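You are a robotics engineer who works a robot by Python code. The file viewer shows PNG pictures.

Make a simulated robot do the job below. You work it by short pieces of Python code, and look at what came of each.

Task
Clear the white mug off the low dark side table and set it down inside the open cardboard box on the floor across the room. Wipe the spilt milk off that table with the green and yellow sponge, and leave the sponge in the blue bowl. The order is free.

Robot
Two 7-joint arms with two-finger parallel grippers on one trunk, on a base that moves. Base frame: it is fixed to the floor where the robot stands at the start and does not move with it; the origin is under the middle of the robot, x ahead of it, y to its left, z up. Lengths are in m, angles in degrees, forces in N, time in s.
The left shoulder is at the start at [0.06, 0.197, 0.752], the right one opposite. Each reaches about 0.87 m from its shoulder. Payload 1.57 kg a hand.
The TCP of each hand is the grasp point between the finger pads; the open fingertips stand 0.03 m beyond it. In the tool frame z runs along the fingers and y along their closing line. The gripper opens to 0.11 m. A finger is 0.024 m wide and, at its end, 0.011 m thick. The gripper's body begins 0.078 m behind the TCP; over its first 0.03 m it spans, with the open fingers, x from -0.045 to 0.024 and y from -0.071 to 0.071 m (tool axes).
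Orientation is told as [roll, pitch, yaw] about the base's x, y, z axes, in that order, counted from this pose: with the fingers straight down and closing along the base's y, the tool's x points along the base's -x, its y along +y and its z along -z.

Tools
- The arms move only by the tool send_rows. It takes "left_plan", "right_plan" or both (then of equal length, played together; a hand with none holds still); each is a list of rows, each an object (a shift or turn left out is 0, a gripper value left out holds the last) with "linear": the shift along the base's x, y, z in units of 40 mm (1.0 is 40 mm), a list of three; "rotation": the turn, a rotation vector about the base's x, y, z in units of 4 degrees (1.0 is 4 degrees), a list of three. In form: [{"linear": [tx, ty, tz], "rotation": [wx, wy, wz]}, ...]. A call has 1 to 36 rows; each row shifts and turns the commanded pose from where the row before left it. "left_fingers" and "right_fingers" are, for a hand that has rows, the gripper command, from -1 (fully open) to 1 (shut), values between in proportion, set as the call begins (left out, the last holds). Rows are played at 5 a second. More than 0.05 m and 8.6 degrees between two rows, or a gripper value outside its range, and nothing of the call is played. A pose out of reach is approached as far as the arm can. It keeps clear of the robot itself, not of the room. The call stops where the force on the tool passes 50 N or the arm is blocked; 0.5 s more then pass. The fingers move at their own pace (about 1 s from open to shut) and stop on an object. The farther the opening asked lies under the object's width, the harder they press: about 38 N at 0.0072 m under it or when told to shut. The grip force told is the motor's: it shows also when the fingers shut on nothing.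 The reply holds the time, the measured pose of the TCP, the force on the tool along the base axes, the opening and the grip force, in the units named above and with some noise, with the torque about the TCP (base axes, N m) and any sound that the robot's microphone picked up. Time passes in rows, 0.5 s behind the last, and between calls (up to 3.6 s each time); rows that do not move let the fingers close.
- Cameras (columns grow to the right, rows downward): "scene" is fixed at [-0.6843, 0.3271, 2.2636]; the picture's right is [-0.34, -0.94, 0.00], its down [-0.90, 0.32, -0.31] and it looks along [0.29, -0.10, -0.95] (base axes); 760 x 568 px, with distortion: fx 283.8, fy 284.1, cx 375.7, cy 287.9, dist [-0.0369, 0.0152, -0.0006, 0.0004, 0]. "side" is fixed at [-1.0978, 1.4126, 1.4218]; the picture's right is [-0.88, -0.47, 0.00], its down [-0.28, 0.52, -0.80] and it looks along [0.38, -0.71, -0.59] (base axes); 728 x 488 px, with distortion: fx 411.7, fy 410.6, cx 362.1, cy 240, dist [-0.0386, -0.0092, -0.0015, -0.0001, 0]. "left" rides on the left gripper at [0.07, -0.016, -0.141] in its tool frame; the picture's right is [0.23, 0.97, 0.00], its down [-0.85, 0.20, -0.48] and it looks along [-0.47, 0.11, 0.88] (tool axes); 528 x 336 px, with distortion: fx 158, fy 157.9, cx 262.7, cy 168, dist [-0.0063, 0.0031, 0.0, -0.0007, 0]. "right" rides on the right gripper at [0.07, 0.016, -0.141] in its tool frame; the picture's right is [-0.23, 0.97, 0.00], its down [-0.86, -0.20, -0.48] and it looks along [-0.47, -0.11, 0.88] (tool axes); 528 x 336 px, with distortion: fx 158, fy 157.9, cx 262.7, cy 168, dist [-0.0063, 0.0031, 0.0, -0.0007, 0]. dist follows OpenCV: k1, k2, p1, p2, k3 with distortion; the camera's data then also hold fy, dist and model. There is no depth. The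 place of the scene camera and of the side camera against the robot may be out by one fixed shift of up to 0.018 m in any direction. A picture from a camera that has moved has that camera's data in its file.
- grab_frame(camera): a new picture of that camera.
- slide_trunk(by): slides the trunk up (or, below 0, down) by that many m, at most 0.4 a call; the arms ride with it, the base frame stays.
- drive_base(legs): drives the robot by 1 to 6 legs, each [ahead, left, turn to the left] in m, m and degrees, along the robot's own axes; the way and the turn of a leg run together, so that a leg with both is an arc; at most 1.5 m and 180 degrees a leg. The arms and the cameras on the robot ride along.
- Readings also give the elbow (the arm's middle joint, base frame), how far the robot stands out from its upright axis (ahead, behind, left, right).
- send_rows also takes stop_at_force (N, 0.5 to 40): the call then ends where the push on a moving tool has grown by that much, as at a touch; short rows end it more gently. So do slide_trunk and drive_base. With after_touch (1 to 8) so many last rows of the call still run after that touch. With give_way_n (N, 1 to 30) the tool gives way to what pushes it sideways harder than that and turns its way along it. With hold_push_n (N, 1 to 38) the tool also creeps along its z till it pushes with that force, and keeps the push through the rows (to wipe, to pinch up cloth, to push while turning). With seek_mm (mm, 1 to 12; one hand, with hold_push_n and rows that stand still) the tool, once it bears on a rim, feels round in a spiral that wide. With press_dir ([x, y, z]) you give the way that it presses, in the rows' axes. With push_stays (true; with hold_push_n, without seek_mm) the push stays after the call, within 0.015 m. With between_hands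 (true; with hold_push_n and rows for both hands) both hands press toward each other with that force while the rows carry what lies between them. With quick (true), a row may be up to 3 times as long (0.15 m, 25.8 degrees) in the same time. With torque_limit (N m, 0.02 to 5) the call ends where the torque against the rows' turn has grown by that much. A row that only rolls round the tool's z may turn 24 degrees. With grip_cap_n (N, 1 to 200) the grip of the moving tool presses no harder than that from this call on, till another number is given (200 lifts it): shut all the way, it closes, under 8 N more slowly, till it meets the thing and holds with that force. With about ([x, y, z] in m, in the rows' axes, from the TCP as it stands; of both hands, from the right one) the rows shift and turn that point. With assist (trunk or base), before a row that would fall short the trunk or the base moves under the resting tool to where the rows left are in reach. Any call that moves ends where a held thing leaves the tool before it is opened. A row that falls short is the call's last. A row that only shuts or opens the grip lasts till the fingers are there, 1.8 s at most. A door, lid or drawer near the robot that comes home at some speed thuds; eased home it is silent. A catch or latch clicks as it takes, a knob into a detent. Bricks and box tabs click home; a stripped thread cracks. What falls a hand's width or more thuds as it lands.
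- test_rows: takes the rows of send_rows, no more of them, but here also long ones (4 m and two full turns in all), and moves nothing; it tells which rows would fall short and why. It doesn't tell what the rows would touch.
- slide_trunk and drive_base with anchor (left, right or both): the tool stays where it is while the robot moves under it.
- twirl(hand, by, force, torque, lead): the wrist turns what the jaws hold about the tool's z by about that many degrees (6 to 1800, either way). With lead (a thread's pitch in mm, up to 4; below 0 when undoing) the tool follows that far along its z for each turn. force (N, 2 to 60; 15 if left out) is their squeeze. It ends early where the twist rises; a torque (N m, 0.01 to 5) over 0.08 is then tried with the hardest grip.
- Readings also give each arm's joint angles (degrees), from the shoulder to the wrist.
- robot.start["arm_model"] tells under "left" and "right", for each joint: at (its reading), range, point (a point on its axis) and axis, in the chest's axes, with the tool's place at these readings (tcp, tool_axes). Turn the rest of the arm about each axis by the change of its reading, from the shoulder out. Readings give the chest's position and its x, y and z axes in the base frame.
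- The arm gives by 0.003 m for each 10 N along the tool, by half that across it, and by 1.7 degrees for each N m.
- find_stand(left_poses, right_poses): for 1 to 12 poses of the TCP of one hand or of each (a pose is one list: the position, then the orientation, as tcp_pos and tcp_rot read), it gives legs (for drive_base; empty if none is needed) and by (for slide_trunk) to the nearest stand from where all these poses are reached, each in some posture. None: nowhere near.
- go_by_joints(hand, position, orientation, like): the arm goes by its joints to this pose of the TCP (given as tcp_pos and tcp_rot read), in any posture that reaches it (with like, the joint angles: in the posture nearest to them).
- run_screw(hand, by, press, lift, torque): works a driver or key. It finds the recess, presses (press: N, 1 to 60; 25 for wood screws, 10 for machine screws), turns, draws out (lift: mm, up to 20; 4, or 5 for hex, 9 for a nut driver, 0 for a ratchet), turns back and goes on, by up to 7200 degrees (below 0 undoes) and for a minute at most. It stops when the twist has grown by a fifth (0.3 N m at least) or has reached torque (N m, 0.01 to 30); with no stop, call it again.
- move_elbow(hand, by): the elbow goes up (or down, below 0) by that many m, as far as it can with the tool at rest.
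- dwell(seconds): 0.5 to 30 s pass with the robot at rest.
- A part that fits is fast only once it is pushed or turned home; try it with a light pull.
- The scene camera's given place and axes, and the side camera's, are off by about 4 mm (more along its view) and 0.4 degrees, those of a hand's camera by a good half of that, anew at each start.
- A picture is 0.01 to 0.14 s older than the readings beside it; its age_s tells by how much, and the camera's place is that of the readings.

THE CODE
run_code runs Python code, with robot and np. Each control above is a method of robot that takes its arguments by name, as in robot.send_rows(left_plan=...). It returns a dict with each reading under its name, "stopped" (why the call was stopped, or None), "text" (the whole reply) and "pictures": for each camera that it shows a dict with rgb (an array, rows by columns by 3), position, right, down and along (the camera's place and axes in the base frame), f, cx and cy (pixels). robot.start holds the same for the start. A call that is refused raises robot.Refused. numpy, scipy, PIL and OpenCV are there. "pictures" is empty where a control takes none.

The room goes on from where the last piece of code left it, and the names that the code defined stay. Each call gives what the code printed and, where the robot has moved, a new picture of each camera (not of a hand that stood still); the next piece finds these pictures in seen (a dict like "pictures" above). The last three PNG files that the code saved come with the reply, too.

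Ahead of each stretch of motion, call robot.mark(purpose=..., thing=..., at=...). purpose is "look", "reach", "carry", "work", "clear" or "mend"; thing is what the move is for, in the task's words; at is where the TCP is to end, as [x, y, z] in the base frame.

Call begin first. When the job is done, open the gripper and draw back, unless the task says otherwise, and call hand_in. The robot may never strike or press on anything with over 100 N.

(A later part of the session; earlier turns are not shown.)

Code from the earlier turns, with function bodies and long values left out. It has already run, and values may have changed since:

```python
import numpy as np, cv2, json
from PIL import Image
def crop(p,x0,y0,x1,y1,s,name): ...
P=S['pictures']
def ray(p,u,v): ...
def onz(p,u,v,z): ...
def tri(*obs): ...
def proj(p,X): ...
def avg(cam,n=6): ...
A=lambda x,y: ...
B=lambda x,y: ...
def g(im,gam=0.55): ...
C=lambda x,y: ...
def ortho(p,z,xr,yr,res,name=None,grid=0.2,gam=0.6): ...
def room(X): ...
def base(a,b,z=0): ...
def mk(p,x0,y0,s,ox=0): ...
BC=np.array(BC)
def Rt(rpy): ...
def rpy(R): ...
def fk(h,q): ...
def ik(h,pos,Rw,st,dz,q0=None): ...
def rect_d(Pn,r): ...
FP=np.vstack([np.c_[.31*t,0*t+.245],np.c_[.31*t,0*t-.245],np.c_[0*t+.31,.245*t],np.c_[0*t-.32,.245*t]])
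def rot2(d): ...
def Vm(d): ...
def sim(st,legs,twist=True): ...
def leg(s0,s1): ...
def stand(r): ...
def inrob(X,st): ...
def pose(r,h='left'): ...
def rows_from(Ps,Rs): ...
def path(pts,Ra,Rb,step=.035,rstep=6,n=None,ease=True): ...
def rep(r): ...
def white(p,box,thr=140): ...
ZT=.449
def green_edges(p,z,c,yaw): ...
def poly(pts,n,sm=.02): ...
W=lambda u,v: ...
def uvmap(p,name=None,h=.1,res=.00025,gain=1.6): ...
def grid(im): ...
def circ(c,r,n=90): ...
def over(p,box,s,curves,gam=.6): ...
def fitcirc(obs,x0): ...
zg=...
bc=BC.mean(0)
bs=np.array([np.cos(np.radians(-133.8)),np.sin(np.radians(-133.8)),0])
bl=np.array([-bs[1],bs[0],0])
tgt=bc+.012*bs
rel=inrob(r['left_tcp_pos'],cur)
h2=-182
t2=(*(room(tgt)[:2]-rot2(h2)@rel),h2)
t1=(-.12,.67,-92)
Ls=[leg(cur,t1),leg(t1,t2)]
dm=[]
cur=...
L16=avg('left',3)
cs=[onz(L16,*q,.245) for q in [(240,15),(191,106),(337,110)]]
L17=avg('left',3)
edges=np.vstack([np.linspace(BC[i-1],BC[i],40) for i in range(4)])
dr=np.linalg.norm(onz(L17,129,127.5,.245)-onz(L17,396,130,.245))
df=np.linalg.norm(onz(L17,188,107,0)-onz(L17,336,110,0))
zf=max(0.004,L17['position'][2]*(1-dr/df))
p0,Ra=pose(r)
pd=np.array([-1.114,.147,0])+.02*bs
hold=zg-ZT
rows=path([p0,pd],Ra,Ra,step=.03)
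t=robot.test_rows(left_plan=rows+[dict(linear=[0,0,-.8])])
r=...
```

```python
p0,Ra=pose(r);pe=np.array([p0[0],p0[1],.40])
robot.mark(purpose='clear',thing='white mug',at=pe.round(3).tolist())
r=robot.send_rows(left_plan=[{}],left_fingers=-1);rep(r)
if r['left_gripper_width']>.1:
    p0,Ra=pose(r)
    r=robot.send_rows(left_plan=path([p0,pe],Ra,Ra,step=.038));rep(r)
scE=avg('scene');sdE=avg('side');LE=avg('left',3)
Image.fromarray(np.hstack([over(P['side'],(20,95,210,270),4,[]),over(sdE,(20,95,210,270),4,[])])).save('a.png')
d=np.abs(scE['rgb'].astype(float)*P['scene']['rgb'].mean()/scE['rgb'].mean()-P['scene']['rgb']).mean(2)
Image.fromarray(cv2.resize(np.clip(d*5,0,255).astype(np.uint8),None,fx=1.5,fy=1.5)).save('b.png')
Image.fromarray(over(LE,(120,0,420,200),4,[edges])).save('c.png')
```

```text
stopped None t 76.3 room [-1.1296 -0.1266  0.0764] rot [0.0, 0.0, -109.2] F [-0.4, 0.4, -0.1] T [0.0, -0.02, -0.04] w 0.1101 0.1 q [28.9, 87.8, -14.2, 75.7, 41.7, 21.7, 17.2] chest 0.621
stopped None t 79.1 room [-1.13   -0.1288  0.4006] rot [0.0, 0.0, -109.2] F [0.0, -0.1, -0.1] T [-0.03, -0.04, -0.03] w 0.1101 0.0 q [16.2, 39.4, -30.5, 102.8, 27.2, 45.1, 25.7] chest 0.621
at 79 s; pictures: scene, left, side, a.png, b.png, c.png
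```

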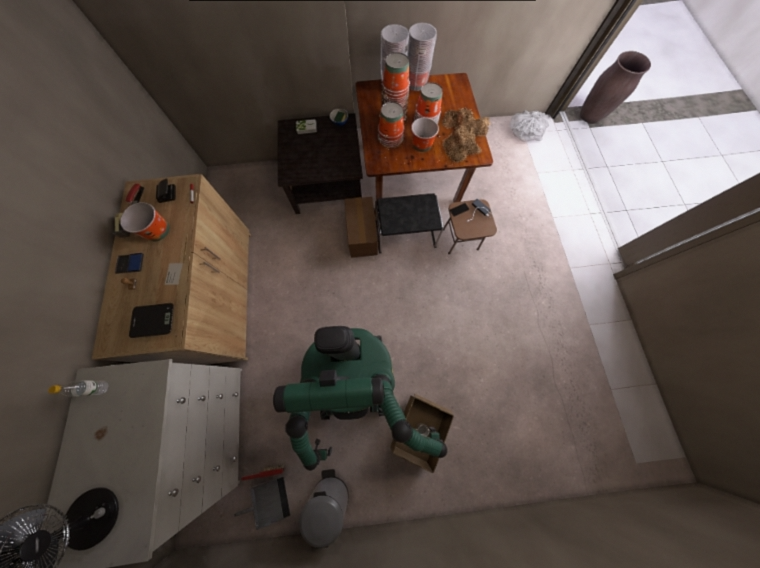

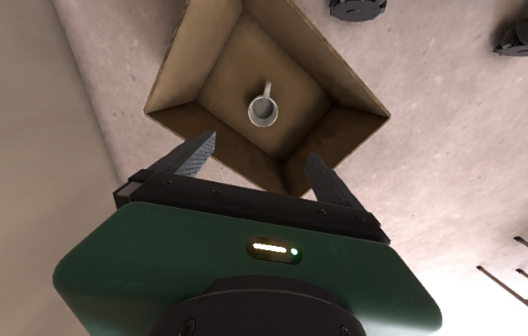

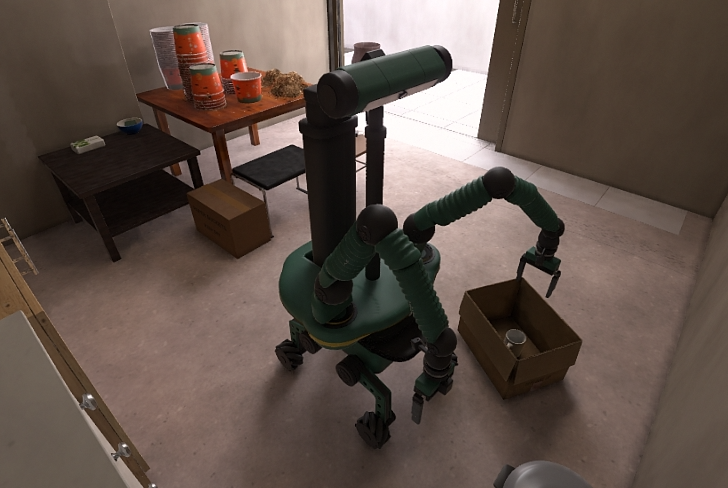

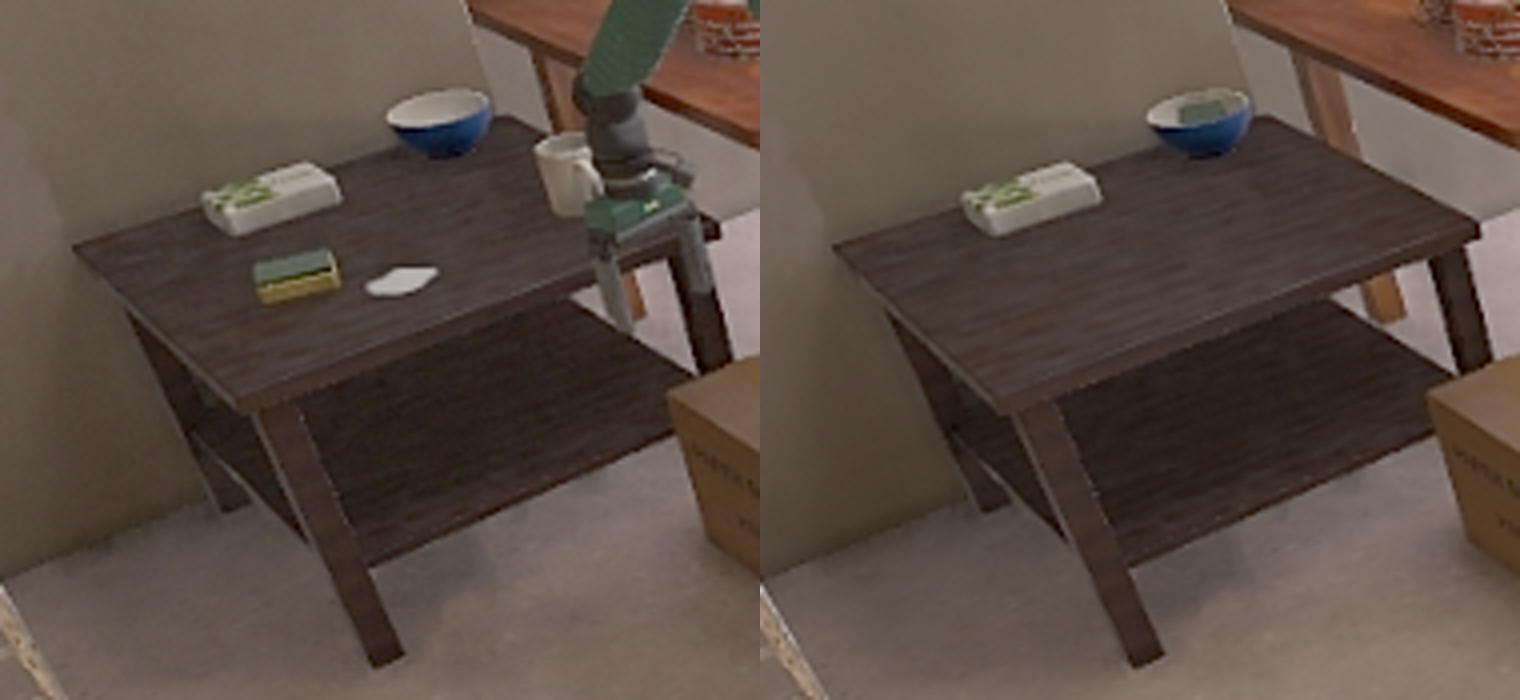

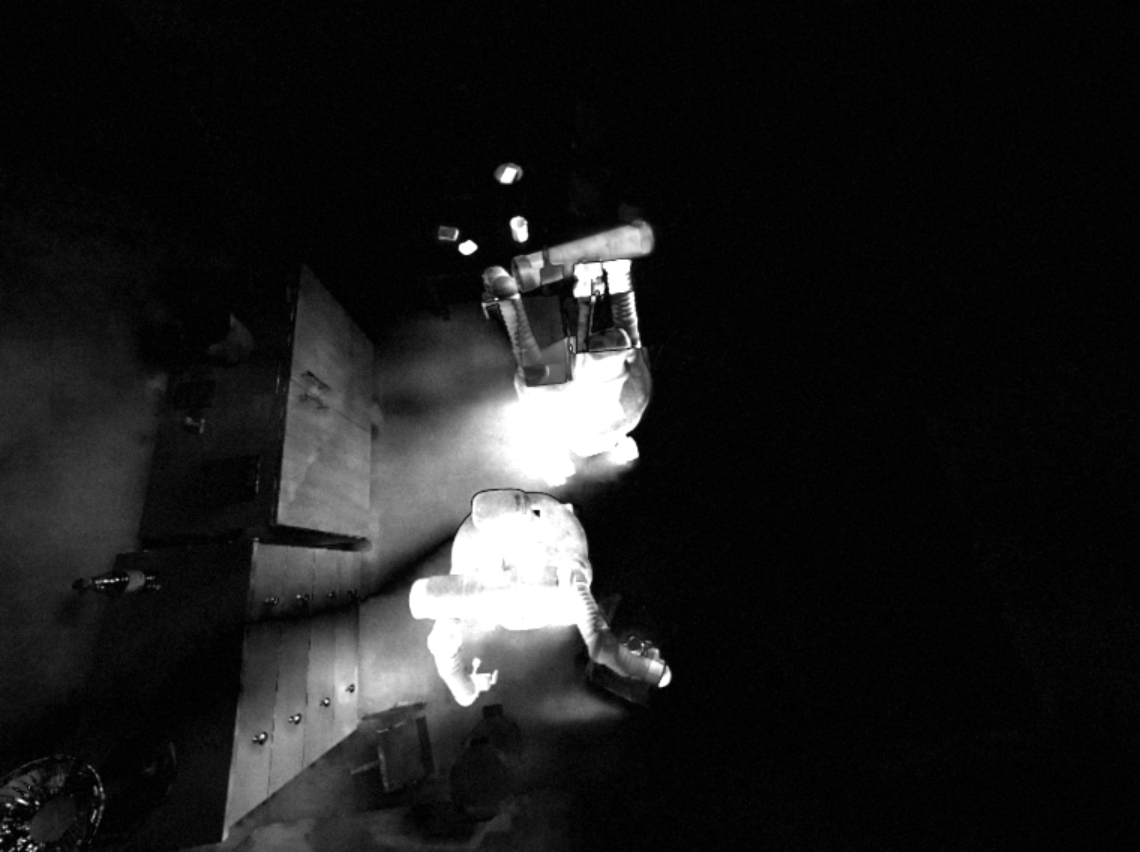

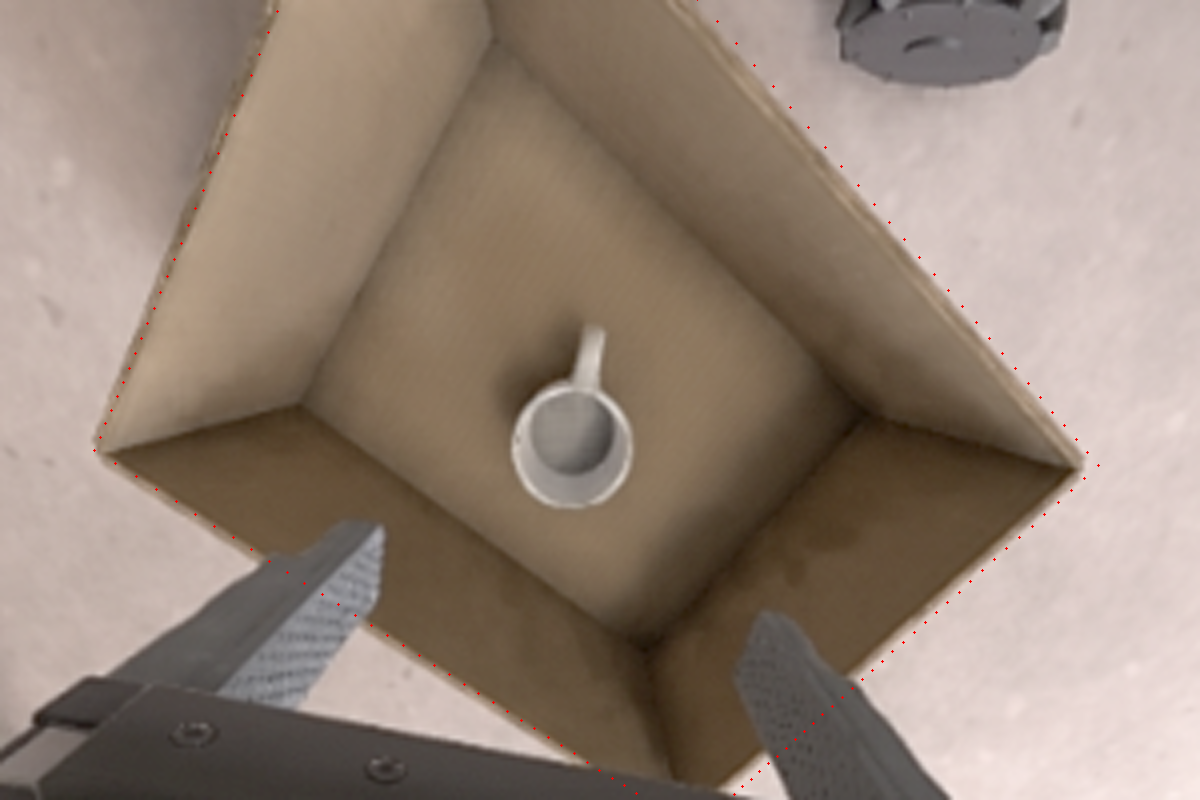

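Request:
hand_in()

```text
Handed in.
```

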